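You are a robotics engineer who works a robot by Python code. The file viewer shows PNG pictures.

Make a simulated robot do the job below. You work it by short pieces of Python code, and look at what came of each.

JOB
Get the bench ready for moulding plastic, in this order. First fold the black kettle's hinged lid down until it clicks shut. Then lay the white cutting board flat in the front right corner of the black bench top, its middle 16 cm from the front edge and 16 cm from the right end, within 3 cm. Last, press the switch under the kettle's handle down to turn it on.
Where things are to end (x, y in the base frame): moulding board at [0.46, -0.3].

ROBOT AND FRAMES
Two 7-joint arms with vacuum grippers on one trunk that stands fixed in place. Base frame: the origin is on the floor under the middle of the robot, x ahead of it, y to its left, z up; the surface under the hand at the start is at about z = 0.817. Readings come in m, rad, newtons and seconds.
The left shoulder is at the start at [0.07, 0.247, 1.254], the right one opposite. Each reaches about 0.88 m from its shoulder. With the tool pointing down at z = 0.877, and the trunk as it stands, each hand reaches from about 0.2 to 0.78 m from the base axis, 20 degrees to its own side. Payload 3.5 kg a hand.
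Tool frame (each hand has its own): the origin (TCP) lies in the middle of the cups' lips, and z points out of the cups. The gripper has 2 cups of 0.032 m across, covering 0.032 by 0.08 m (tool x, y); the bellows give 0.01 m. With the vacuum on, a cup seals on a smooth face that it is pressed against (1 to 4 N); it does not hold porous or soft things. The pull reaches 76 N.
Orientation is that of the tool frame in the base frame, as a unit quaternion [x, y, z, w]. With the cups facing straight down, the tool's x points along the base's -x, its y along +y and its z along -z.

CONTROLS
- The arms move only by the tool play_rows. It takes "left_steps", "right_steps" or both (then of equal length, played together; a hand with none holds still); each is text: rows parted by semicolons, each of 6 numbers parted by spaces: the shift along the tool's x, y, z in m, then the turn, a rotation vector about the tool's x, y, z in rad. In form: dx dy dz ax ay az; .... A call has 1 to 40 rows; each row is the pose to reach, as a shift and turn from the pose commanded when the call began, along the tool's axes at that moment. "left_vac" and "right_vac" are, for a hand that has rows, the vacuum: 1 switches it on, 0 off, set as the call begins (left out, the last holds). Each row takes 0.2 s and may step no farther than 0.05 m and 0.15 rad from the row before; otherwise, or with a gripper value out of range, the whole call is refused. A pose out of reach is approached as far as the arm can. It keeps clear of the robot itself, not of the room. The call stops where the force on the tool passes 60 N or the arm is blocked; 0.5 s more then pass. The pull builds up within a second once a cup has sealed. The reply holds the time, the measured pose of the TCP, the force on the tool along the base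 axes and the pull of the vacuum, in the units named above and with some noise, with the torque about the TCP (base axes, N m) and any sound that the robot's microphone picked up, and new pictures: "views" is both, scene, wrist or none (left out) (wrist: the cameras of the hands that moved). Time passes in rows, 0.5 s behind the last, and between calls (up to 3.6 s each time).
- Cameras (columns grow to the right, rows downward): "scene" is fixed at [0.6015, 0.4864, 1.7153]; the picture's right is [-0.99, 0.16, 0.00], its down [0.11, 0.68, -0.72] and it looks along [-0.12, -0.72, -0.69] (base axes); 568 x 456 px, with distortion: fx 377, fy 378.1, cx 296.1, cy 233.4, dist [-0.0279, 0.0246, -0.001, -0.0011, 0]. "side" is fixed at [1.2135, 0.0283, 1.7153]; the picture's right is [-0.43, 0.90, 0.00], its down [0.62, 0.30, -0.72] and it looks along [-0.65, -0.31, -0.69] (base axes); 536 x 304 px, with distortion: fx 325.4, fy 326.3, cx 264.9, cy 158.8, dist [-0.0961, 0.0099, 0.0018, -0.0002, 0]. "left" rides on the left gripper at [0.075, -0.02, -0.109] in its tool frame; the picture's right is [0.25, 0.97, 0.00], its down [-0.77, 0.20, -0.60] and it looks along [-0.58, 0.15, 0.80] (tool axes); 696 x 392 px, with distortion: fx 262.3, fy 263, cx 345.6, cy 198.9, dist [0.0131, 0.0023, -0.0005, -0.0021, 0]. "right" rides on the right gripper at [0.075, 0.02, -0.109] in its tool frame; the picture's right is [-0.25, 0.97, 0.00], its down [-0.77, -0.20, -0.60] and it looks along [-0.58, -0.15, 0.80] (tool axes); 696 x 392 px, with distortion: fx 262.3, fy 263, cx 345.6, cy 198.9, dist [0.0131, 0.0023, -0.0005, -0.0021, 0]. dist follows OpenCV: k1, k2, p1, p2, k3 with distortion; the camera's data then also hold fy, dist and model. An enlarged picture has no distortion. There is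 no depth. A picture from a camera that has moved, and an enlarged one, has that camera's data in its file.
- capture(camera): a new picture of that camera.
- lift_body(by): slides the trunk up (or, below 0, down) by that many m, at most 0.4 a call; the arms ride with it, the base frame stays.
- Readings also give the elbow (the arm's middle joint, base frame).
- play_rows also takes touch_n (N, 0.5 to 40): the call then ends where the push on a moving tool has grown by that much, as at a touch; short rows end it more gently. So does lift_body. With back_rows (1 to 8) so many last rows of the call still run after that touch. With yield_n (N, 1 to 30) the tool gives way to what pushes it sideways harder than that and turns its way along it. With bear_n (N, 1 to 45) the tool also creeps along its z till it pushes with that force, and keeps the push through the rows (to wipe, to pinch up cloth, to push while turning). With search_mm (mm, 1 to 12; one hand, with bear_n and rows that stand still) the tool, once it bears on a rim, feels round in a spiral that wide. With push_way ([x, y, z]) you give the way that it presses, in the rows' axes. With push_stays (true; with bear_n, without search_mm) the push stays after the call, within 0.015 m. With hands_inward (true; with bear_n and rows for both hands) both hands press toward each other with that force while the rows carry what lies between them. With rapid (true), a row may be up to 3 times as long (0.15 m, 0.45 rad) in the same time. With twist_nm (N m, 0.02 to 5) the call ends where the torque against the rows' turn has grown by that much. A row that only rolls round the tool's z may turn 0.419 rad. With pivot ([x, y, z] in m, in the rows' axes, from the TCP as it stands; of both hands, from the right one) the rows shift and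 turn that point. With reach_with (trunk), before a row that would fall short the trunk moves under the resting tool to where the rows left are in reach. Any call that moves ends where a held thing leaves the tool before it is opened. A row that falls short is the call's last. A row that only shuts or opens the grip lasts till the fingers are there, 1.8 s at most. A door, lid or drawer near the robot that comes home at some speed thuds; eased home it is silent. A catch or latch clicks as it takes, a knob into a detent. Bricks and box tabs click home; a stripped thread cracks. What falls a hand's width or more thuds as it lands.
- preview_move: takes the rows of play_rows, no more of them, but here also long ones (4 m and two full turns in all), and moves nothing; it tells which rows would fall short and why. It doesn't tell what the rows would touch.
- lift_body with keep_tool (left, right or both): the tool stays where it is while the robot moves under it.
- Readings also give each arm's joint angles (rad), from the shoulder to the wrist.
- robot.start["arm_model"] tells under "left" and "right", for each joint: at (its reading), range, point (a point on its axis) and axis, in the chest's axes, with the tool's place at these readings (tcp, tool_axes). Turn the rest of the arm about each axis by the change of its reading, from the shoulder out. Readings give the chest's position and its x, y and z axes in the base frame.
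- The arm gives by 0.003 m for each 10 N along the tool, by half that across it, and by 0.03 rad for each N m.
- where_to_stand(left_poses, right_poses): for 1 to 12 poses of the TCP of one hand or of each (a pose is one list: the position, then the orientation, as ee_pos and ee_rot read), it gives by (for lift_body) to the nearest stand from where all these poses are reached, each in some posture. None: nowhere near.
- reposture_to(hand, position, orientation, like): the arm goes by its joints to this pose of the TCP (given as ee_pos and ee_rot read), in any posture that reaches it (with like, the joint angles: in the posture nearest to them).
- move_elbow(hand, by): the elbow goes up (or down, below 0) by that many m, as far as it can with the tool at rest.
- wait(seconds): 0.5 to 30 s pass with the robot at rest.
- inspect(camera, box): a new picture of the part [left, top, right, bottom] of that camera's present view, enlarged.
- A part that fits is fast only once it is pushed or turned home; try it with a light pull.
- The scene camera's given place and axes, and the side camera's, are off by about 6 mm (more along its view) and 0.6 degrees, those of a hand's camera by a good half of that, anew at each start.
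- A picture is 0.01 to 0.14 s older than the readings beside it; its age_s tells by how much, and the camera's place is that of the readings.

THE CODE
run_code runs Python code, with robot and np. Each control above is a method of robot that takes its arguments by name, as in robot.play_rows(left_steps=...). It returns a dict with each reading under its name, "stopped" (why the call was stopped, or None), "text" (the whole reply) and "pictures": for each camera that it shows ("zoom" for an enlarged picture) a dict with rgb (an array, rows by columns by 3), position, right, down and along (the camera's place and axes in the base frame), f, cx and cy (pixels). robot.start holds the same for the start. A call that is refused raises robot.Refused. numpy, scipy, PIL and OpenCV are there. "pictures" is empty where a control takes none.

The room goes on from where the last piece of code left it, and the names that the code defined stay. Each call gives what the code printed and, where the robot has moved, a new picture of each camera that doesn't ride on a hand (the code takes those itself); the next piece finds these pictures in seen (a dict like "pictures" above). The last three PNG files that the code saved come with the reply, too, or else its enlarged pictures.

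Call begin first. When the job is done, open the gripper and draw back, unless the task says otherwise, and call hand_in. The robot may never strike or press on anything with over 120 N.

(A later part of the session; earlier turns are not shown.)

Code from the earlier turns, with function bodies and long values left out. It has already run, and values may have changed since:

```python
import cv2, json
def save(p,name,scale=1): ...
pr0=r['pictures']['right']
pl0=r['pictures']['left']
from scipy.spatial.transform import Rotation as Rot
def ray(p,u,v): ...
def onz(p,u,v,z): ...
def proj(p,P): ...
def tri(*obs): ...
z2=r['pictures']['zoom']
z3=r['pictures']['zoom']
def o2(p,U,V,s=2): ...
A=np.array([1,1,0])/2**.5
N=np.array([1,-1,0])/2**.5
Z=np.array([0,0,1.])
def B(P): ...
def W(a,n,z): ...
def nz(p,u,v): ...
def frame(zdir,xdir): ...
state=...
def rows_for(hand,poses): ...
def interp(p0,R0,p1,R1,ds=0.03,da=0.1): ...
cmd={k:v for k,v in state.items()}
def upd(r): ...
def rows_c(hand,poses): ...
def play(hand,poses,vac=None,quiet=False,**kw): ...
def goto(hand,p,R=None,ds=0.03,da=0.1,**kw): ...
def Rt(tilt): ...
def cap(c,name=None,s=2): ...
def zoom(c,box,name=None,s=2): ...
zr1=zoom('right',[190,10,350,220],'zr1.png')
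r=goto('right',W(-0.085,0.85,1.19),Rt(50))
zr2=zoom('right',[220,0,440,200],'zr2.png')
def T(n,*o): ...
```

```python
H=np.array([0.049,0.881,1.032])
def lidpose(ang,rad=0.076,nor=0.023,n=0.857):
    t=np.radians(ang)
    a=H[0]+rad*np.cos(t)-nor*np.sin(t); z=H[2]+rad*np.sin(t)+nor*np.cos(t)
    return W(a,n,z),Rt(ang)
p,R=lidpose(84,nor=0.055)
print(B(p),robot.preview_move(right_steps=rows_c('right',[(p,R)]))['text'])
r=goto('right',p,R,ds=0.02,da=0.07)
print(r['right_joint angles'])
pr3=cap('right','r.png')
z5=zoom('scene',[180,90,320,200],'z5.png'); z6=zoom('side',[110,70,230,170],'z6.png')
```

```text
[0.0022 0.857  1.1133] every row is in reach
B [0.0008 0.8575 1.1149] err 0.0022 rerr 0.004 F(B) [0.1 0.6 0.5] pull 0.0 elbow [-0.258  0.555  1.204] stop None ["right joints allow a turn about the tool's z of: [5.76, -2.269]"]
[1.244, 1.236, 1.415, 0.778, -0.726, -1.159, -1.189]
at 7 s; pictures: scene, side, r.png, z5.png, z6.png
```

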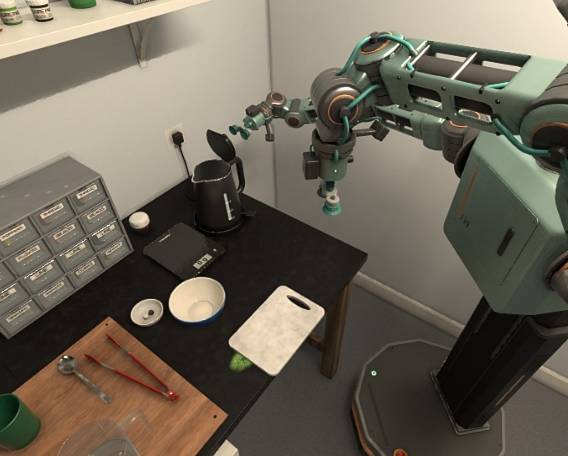

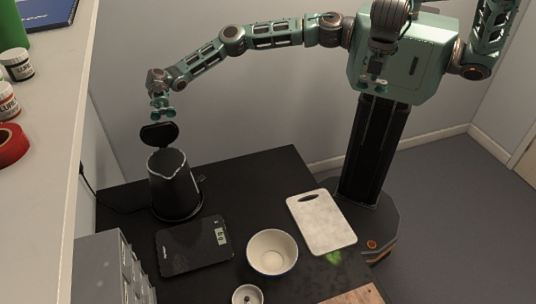

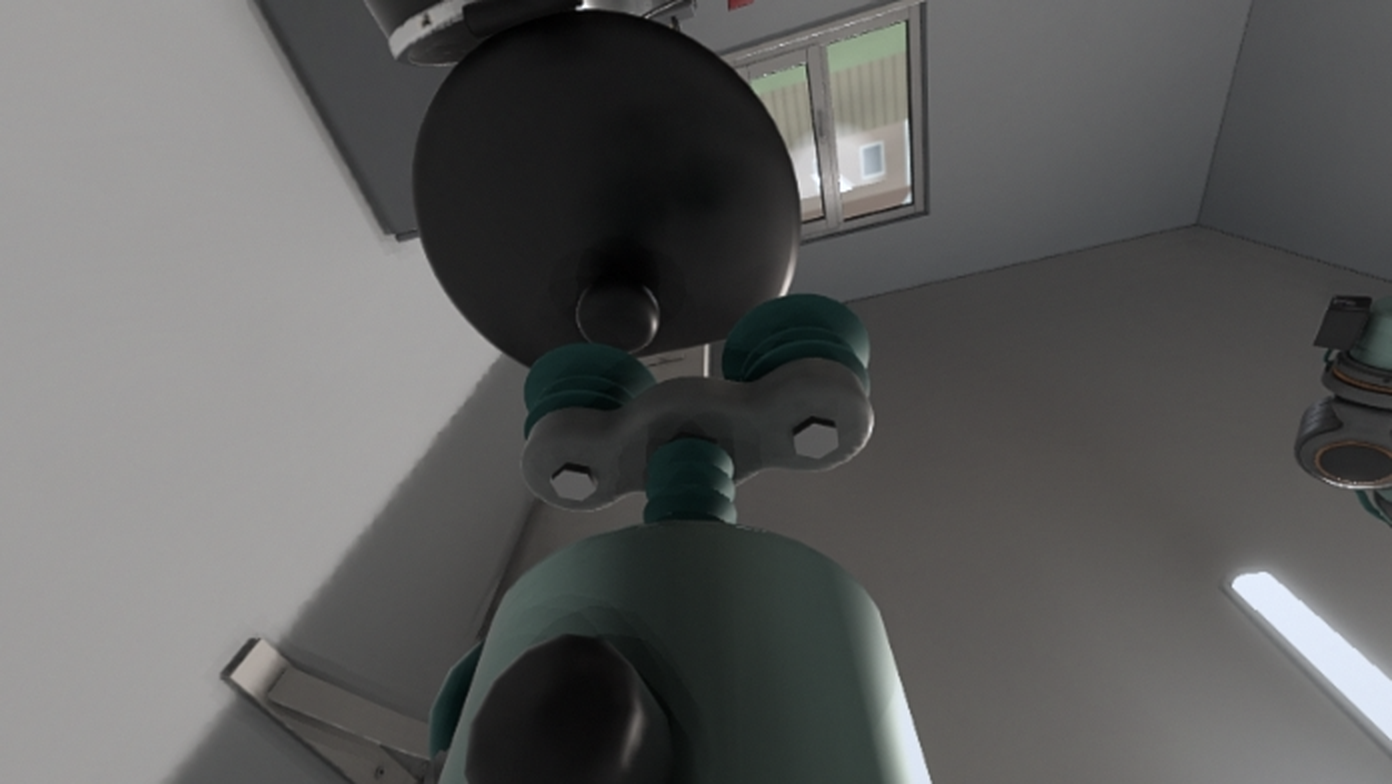

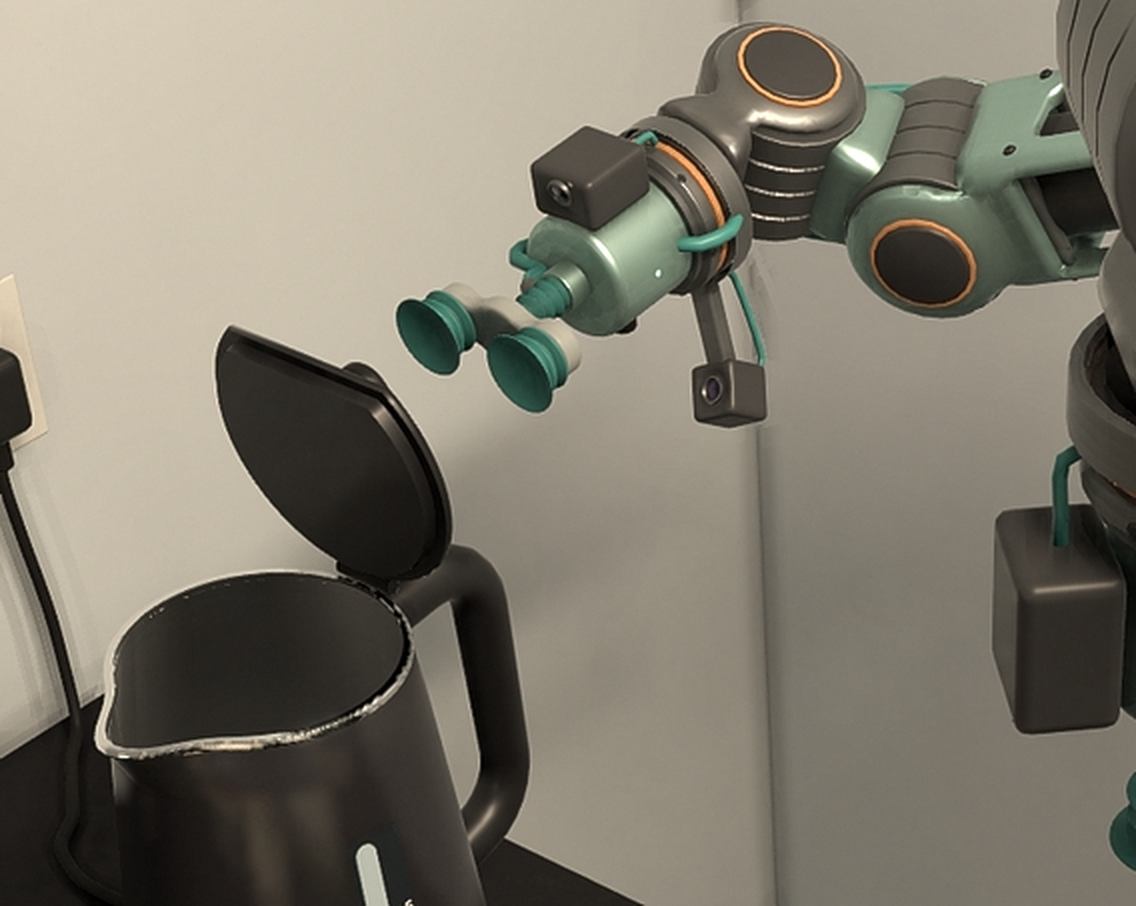

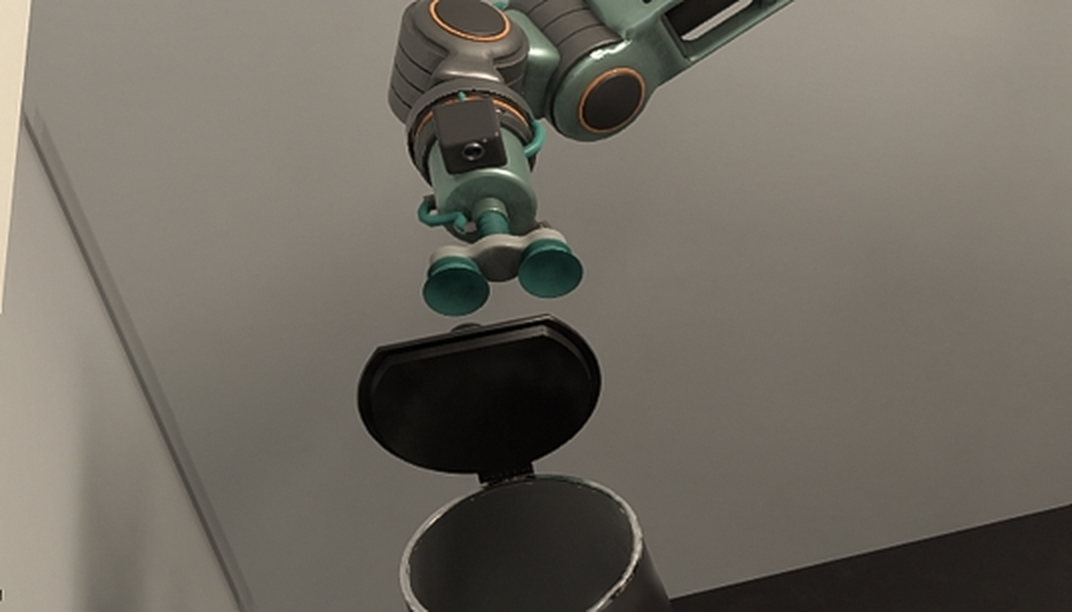

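```python
T('cup far',o2(z5,427,337),o2(z6,456,289)); T('cup near',o2(z5,519,375),o2(z6,550,271))
p,R=state['right']; print(B(p+R.apply([0,-.024,0])),B(p+R.apply([0,.024,0])))
T('knob',o2(zr1,573,589),o2(zr2,658,476),o2(pr3,617,317))
T('knob',o2(zr2,658,476),o2(pr3,617,317))
T('hingeL',o2(zr1,583,443),o2(zr2,562,214),o2(pr3,463,15))
print(robot.preview_move(right_steps=rows_c('right',[lidpose(a) for a in range(84,-5,-4)]))['text'])
```

```text
cup far [-0.0007  0.8872  1.1227] [0.0019, 0.0019]
cup near [-0.0012  0.8395  1.1217] [0.0016, 0.0016]
[0.0007 0.8815 1.1149] [0.0009 0.8335 1.1149]
knob [0.0378 0.8815 1.1056] [0.0023, 0.0027, 0.0011]
knob [0.0383 0.8806 1.105 ] [0.0017, 0.0017]
hingeL [0.0473 0.8956 1.0233] [0.0024, 0.0028, 0.0014]
every row is in reach
at 7 s; pictures: scene, side
```

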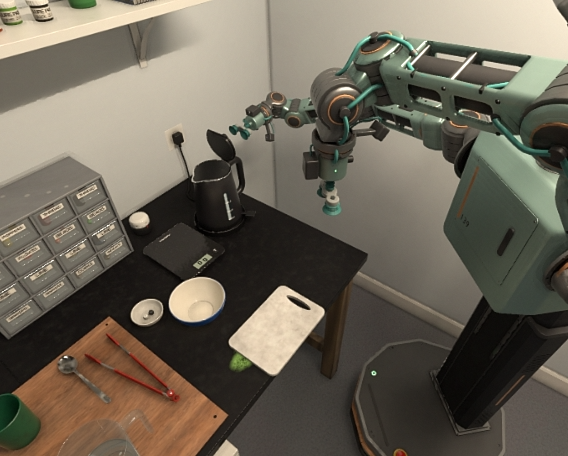

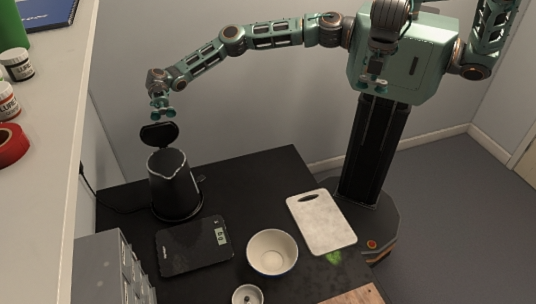

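```python
H=np.array([0.051,0.881,1.029])
poses=[lidpose(84,nor=x) for x in (0.047,0.039,0.031,0.024)]+[lidpose(a) for a in range(80,55,-4)]
r=play('right',poses,vac=0,touch_n=6)
z5=zoom('scene',[180,90,320,200],'z5.png'); pr4=cap('right','r.png')
```

```text
B [0.074  0.8566 1.1063] err 0.0016 rerr 0.004 F(B) [-0.1 -1.  -0.1] pull 0.0 elbow [-0.207  0.567  1.316] stop None ["right joints allow a turn about the tool's z of: [5.76, -2.618]", 'heard: click']
at 11 s; pictures: scene, side, z5.png, r.png
```

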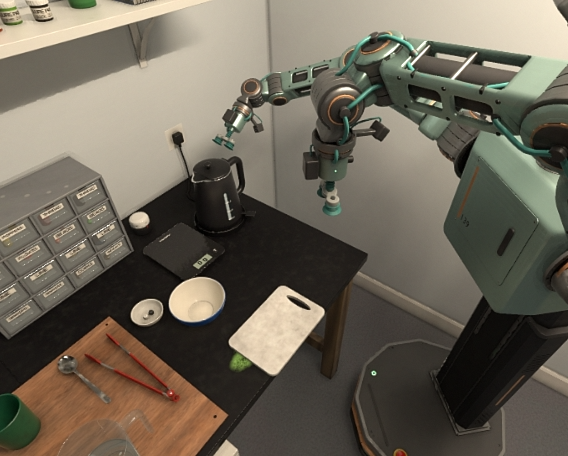

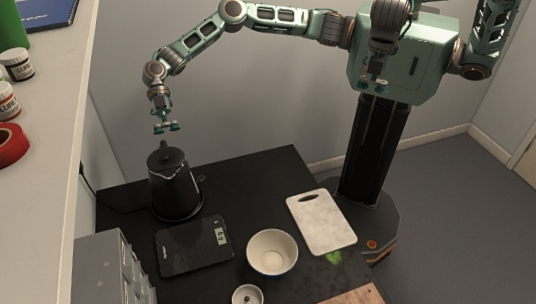

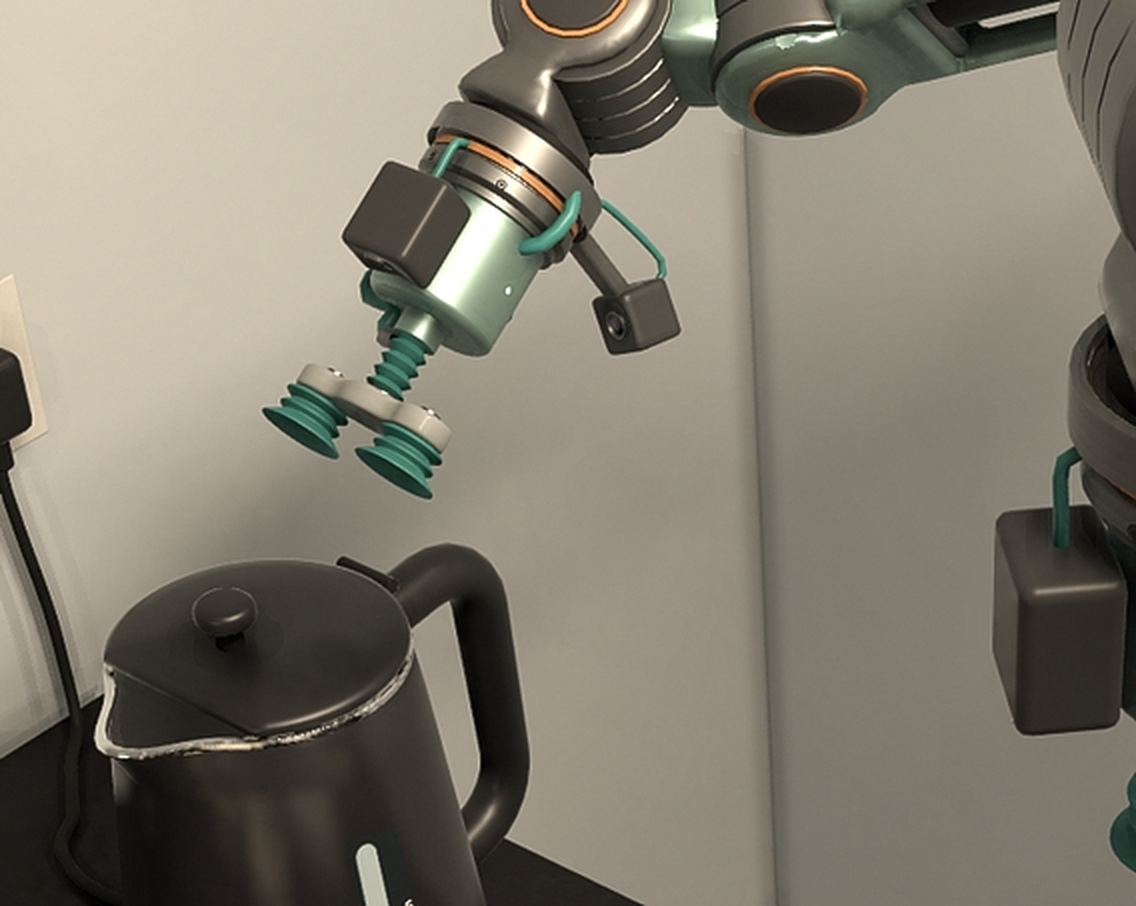

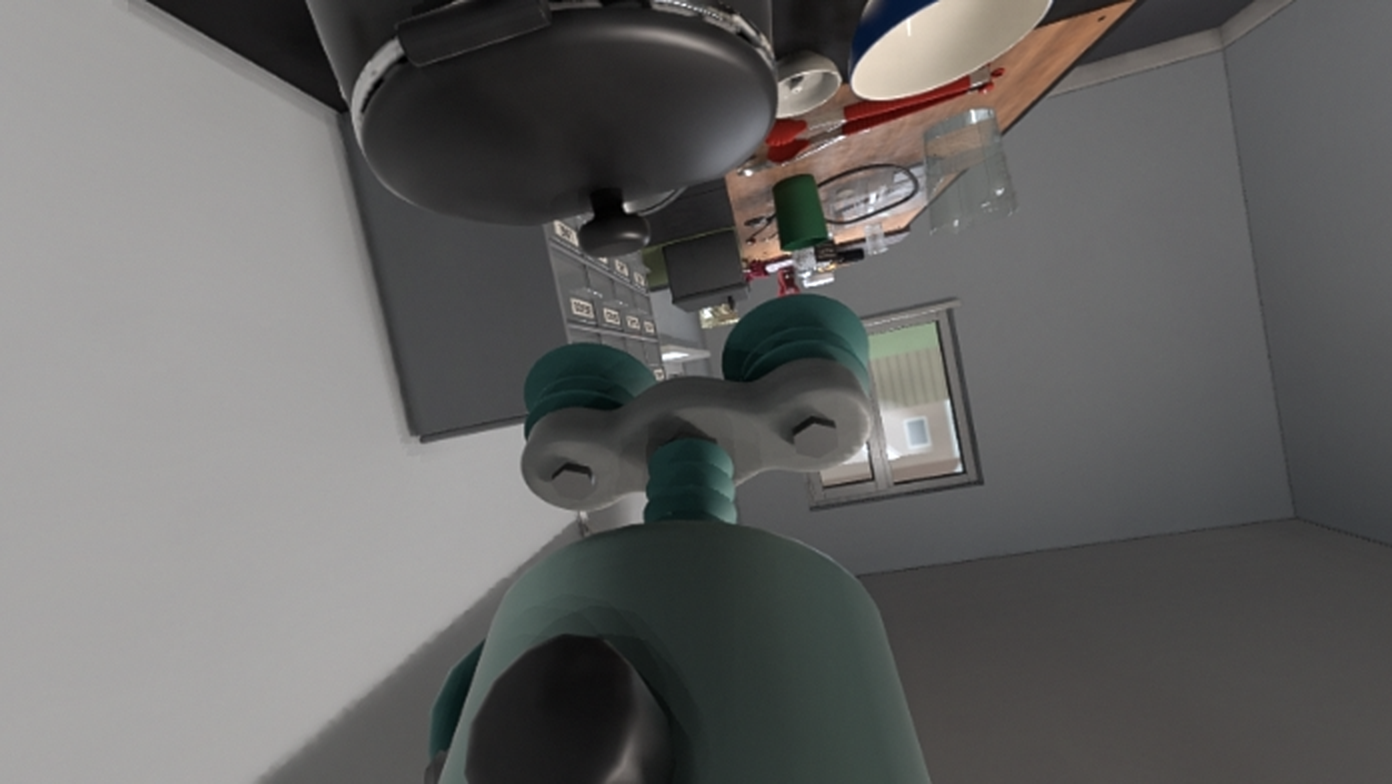

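```python
za=zoom('scene',[180,145,260,205],'za.png'); zb=zoom('side',[130,130,210,180],'zb.png')
T('knob closed',o2(z5,225,608),o2(pr4,614,235))
r=play('right',[lidpose(a,nor=0.045) for a in range(52,-1,-4)])
print(r['right_joint angles'])
pr5=cap('right','r.png')
```

```text
knob closed [0.1196 0.8851 1.0573] [0.0069, 0.0069]
B [0.1276 0.8573 1.0746] err 0.0009 rerr 0.002 F(B) [-0.  -0.3 -1. ] pull 0.1 elbow [0.004 0.547 1.324] stop None ["right joints allow a turn about the tool's z of: [4.712, -2.269]"]
[1.881, 0.386, -0.115, 0.562, 0.024, -1.295, -1.211]
at 14 s; pictures: scene, side, za.png, zb.png, r.png
```

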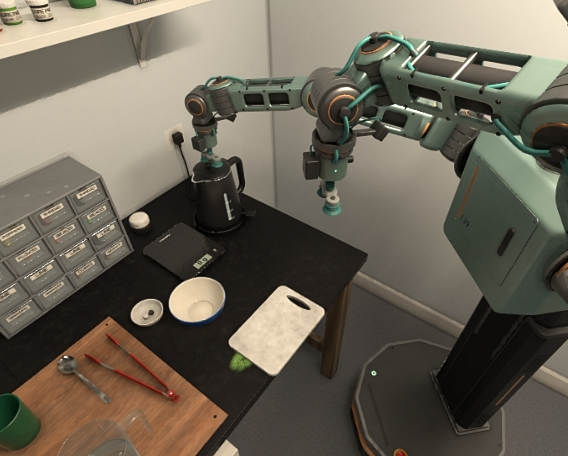

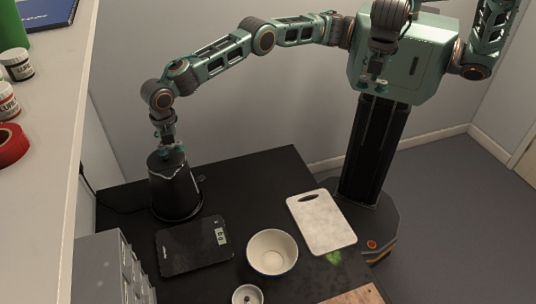

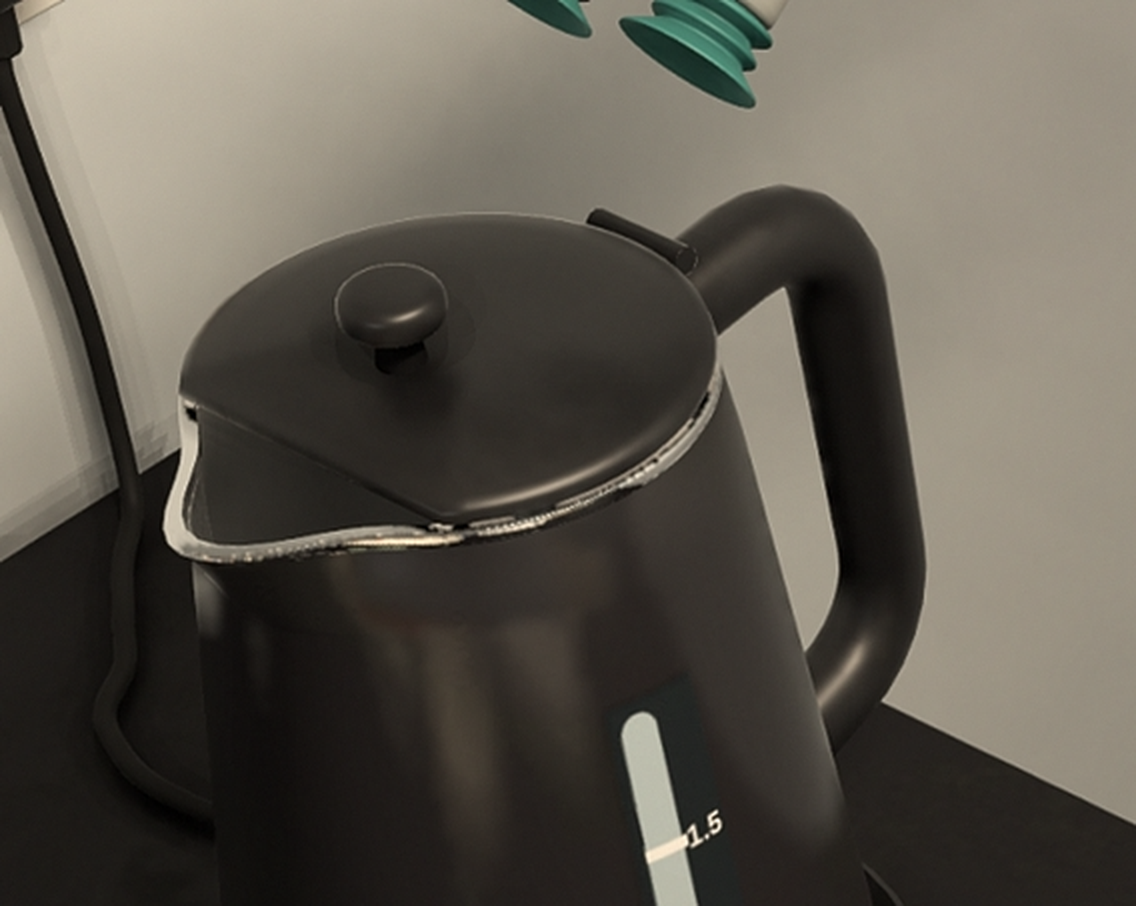

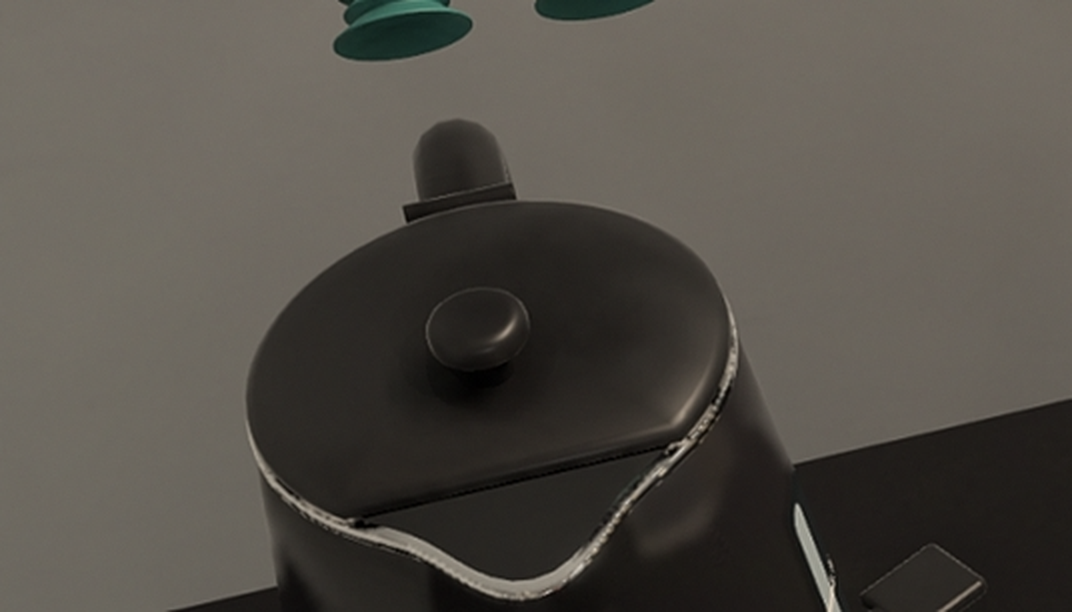

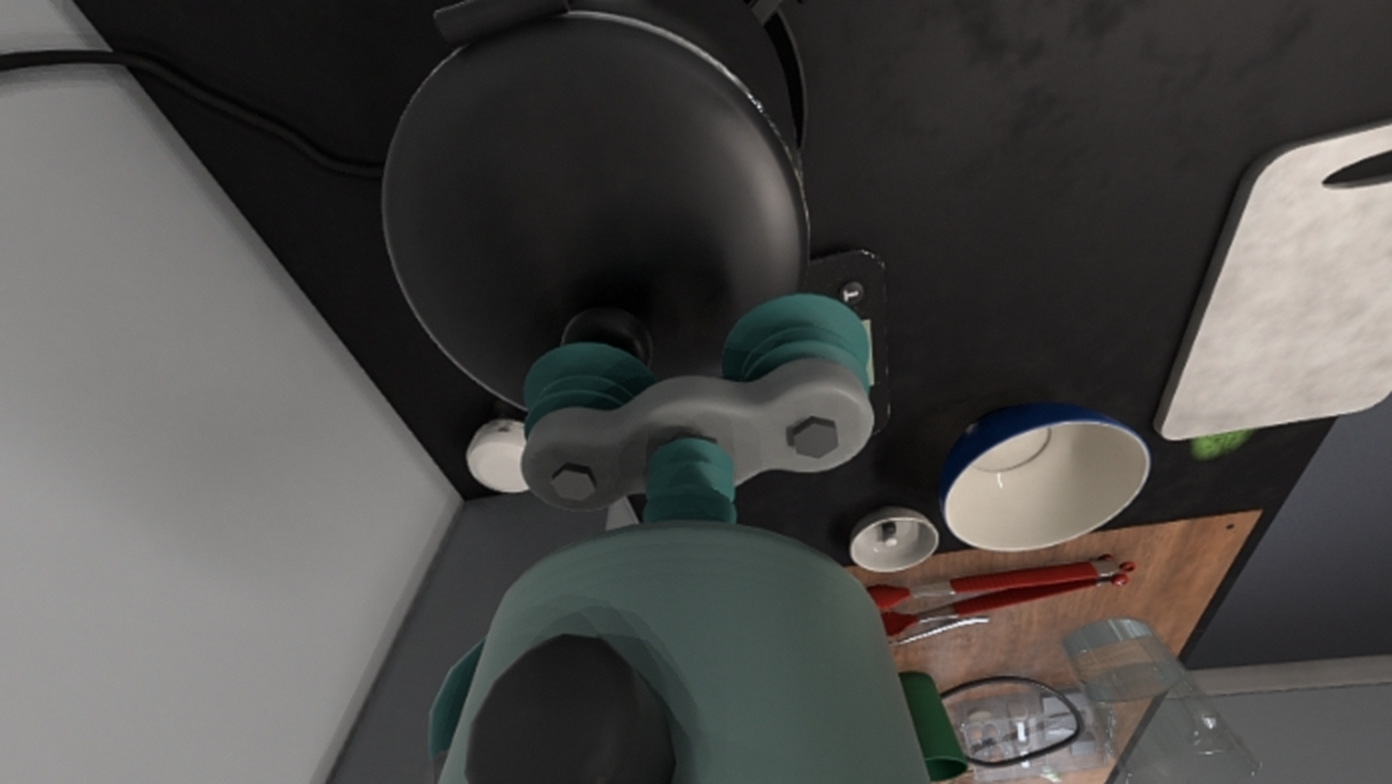

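```python
T('knob closed',o2(za,390,300),o2(zb,477,325))
p0,R0=cmd['right']
poses=[(p0-Z*0.002*i,R0) for i in range(1,21)]
r=play('right',poses,touch_n=9)
r=robot.wait(seconds=0.5); print(B(r['right_force']),B(r['right_ee_pos']),[l for l in r['text'].split('\n') if 'heard' in l])
zc=zoom('scene',[180,145,260,205],'zc.png')
r=goto('right',W(0.127,0.857,1.11),Rt(0),ds=0.015)
zd=zoom('scene',[180,145,260,205],'zd.png')
```

```text
knob closed [0.1251 0.8857 1.0635] [0.0024, 0.0024]
B [0.1274 0.8573 1.0381] err 0.0041 rerr 0.006 F(B) [-3.4 -4.1  4.7] pull 0.1 elbow [0.008 0.553 1.305] stop None ["right joints allow a turn about the tool's z of: [4.712, -2.269]"]
[-1.9799 -2.8284  3.2   ] [0.1275 0.8572 1.0386] []
B [0.1275 0.8574 1.1098] err 0.0006 rerr 0.002 F(B) [ 0.2 -1.1  0.5] pull 0.0 elbow [0.003 0.549 1.341] stop None ["right joints allow a turn about the tool's z of: [4.712, -2.269]", 'heard: click']
at 21 s; pictures: scene, side, zc.png, zd.png
```

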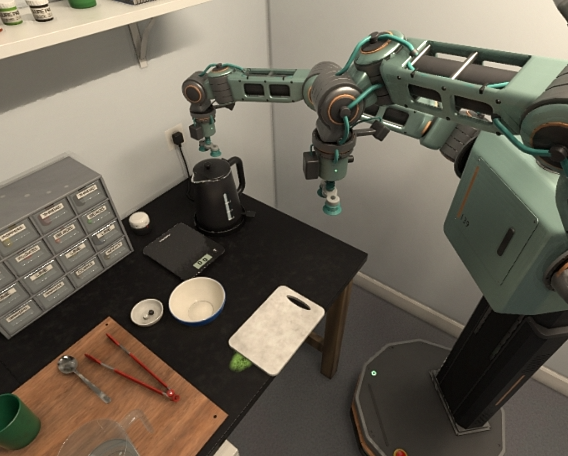

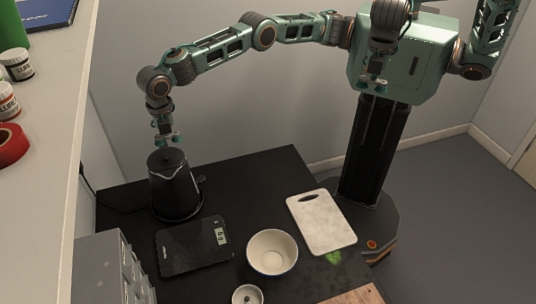

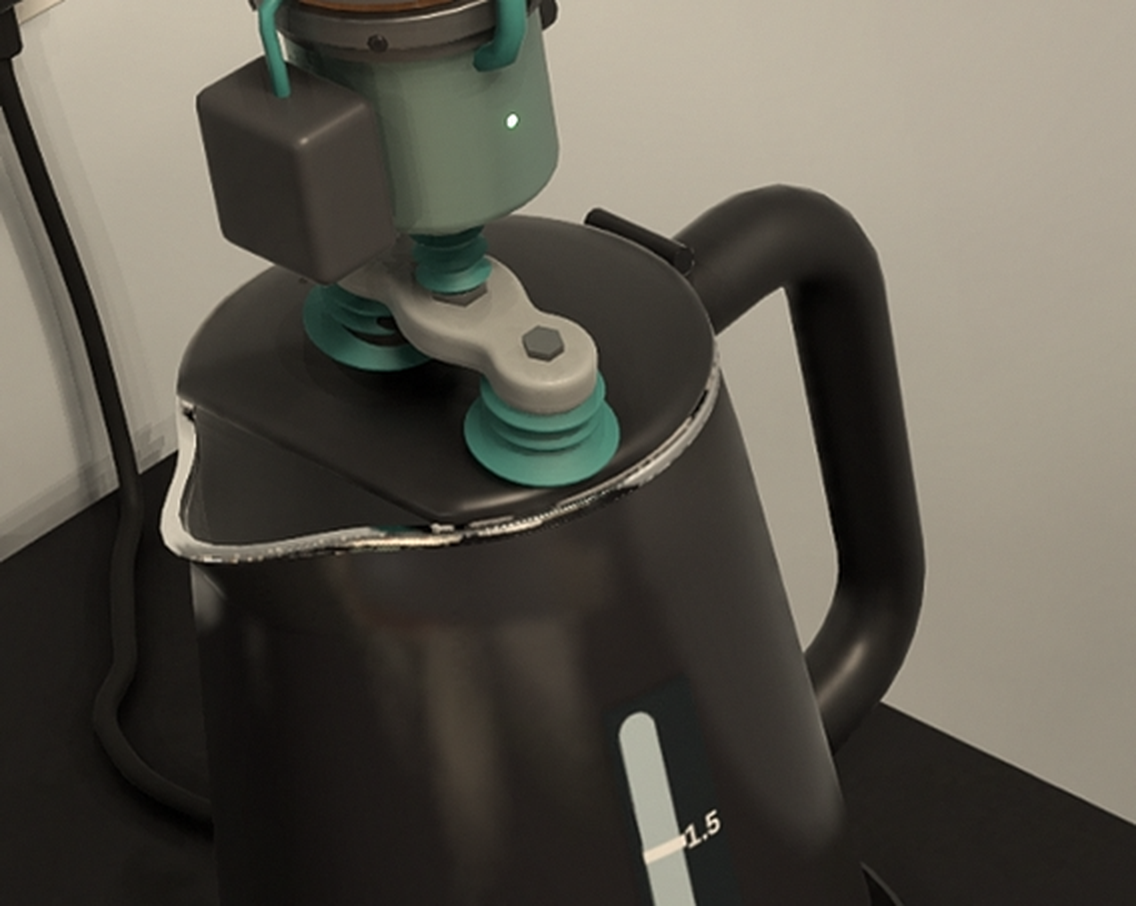

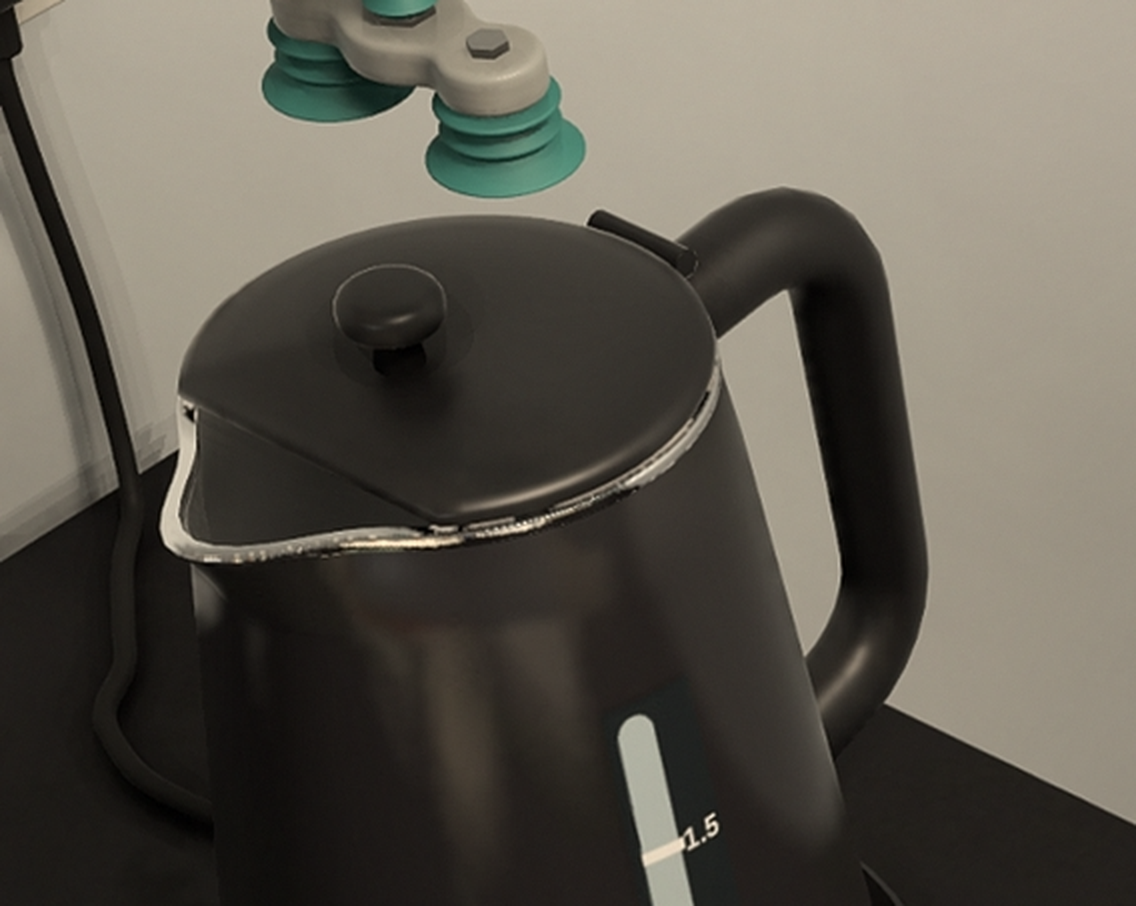

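```python
r=goto('right',W(0.122,0.819,1.075),Rt(0),ds=0.015)
p0,R0=cmd['right']
r=play('right',[(p0-Z*0.0015*i,R0) for i in range(1,41)],touch_n=9)
r=robot.wait(seconds=0.5); print(B(r['right_force']),B(r['right_ee_pos']),[l for l in r['text'].split('\n') if 'heard' in l])
zc=zoom('scene',[180,145,260,205],'zc.png')
r=goto('right',W(0.122,0.819,1.10),Rt(0),ds=0.008)
zd2=zoom('scene',[180,145,260,205],'zd.png')
z3b=zoom('scene',[180,120,270,240],'z3b.png')
```

```text
B [0.122  0.8165 1.0751] err 0.0025 rerr 0.002 F(B) [0.7 0.3 0.3] pull 0.0 elbow [0.002 0.533 1.392] stop None ["right joints allow a turn about the tool's z of: [5.236, -2.967]"]
B [0.1228 0.8169 1.0226] err 0.0079 rerr 0.006 F(B) [-0.1 -2.5  5. ] pull 0.1 elbow [0.006 0.541 1.359] stop stopped in row 40 (right hand): the force on the tool changed by as much as was asked; the commanded pose now lies on the row's line, as far along as the tool got ["right joints allow a turn about the tool's z of: [5.236, -2.967]", "stopped in row 40 (right hand): the force on the tool changed by as much as was asked; the commanded pose now lies on the row's line, as far along as the tool got"]
[-0.4243 -2.5456  4.8   ] [0.1229 0.8168 1.0225] []
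B [0.1205 0.8219 1.0981] err 0.0038 rerr 0.006 F(B) [-0.3  0.1  0.2] pull 0.1 elbow [0.002 0.528 1.398] stop None ["right joints allow a turn about the tool's z of: [5.236, -2.793]"]
at 34 s; pictures: scene, side, zc.png, zd.png, z3b.png
```

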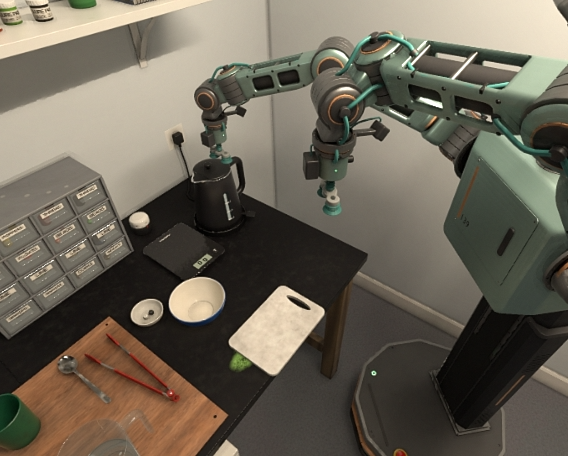

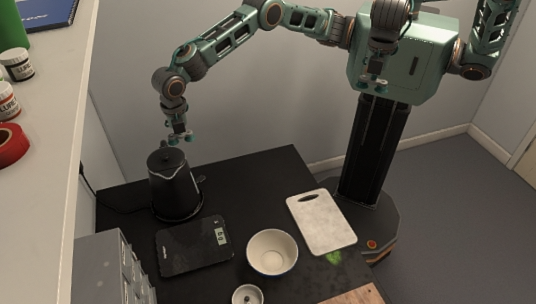

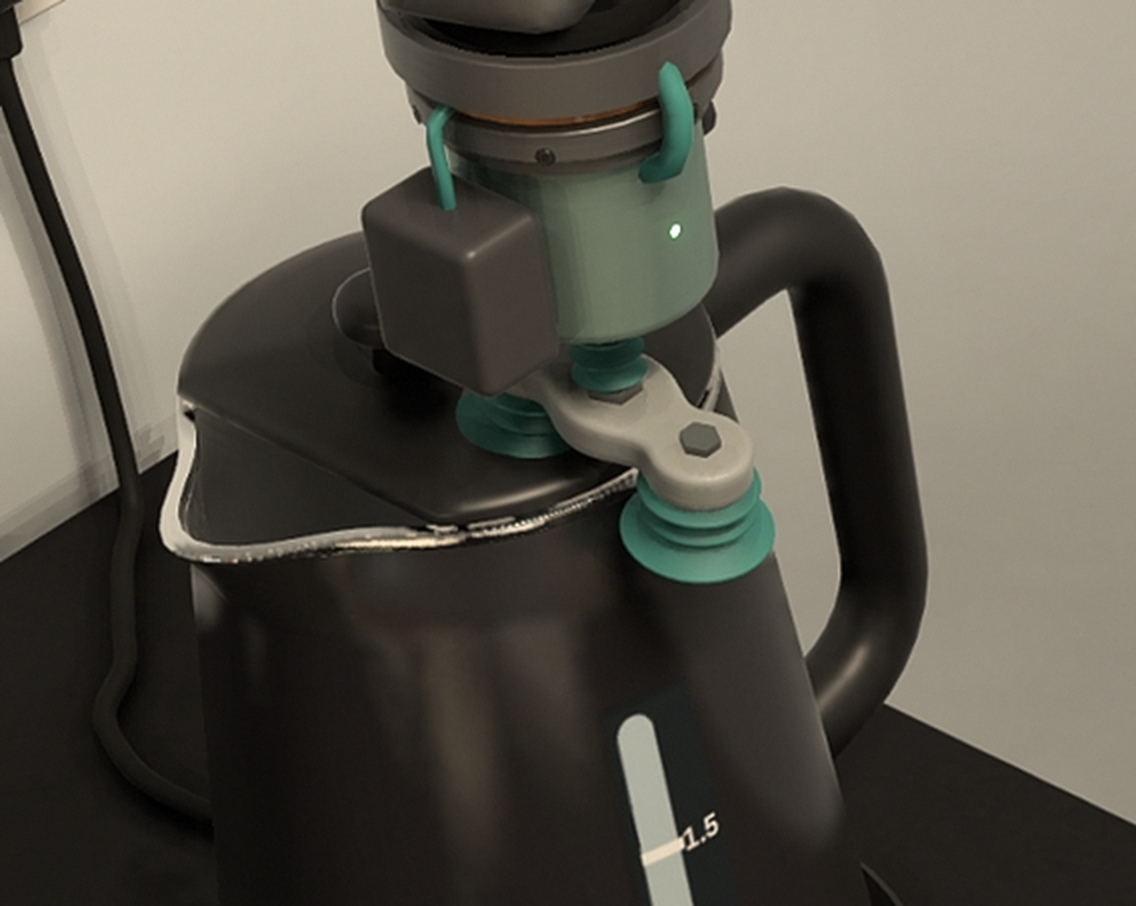

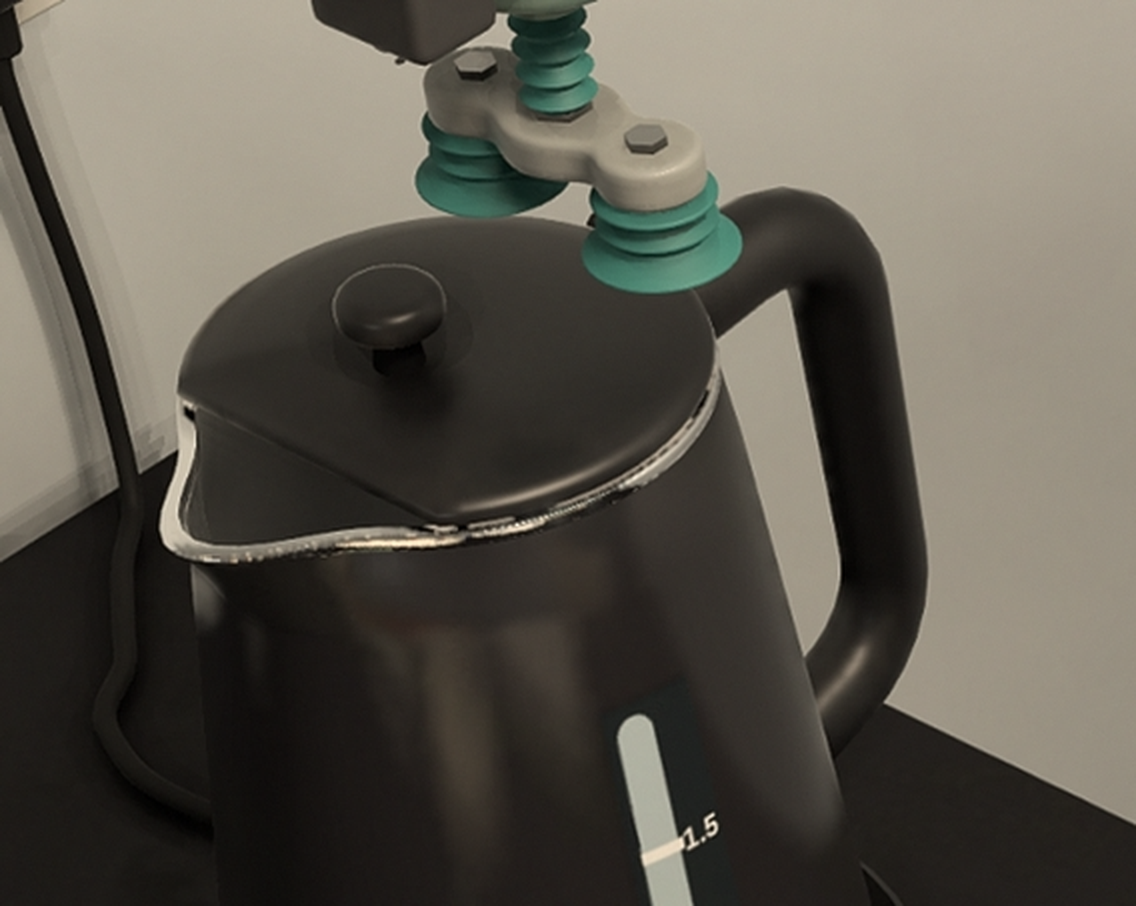

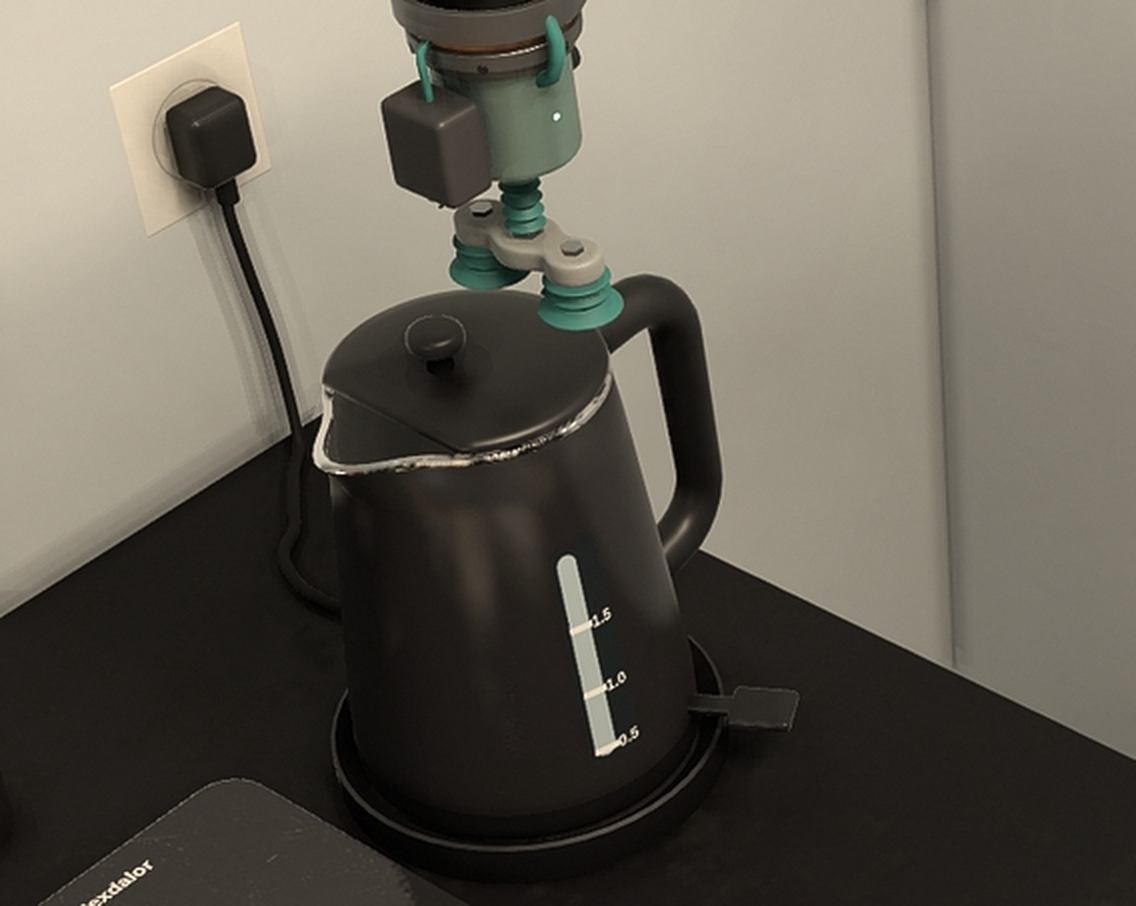

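```python
r=goto('left',np.array([0.33,0.33,1.25]))
r=goto('right',W(0.122,0.68,1.12),Rt(0))
Rb=frame(-Z,-N)
r=goto('right',W(0.335,0.50,1.08),Rb)
print(r['right_joint angles'])
pr6=cap('right','r.png')
```

```text
B [0.4642 0.0049 1.2485] err 0.0057 rerr 0.000 F(B) [ 0.3 -0.7  0. ] pull 0.0 elbow [ 0.456 -0.27   1.487] stop None ['left hand out of reach, approached as far as the arm can: row 13 (row 13: joint 1, 5 at its end (1 is at the shoulder); short by 0.005 m and 0.0 rad)', "left joints allow a turn about the tool's z of: [2.443, -3.316]"]
B [0.1216 0.6824 1.1183] err 0.0029 rerr 0.007 F(B) [ 0.2 -0.5  0.4] pull 0.1 elbow [-0.012  0.447  1.509] stop None ["right joints allow a turn about the tool's z of: [4.712, -2.618]"]
B [0.3366 0.5028 1.0794] err 0.0032 rerr 0.006 F(B) [-0.2 -0.2 -0.7] pull 0.0 elbow [0.088 0.424 1.465] stop None ["right joints allow a turn about the tool's z of: [2.618, -3.142]"]
[2.269, 0.021, 0.52, 1.51, 0.562, -0.754, 0.716]
at 43 s; pictures: scene, side, r.png
```

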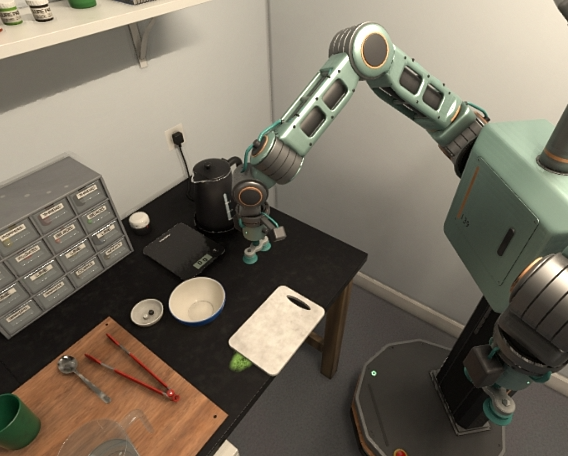

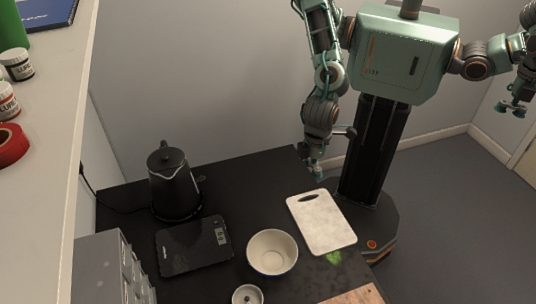

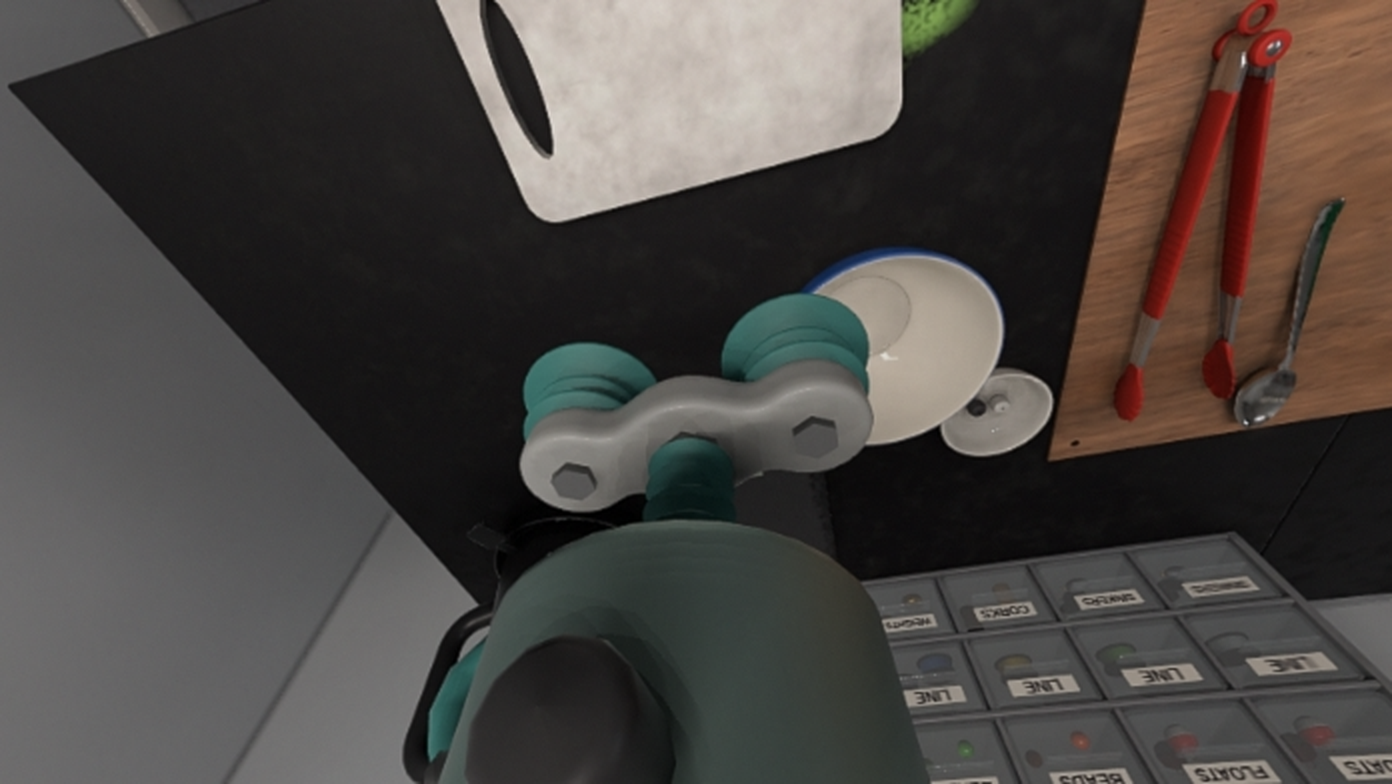

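```python
r=goto('right',W(0.335,0.405,1.08),Rb)
pr7=cap('right','r.png')
def board_rect(p,z,seed):
    g=p['rgb'].astype(float); m=((g.min(2)>120)&(g.max(2)-g.min(2)<70)).astype(np.uint8)
    n,lab=cv2.connectedComponents(m); u,v=proj(p,seed)[0]
    mm=(lab==lab[int(v),int(u)]).astype(np.uint8)
    c=max(cv2.findContours(mm,cv2.RETR_EXTERNAL,cv2.CHAIN_APPROX_NONE)[0],key=len)[:,0]
    pts=np.array([B(onz(p,float(u),float(v),z))[:2] for u,v in c],np.float32)
    return cv2.minAreaRect(pts)
seed=W(0.337,0.448,0.827)
for nm,p in dict(r7=pr7,sc=cap('scene'),sd=cap('side'),l0=pl0).items(): print(nm,board_rect(p,0.827,seed))
print('corner',B(onz(*o2(pr6,9,86),0.817)))
```

```text
B [0.3363 0.4073 1.0807] err 0.0027 rerr 0.004 F(B) [-0.4 -0.2 -0.8] pull 0.1 elbow [0.088 0.4   1.479] stop None ["right joints allow a turn about the tool's z of: [2.443, -2.443]"]
r7 ((0.3422006070613861, 0.44102585315704346), (0.2447926551103592, 0.16335949301719666), 0.1621612310409546)
sc ((0.3354538679122925, 0.45463594794273376), (0.16361118853092194, 0.24376237392425537), 89.64956665039062)
sd ((0.3349873721599579, 0.4519374966621399), (0.1592061072587967, 0.241266667842865), 89.91057586669922)
l0 ((0.3373149335384369, 0.44664913415908813), (0.24067828059196472, 0.16163605451583862), 0.252195805311203)
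corner [-0.0495  0.3722  0.817 ]
at 44 s; pictures: scene, side, r.png
```

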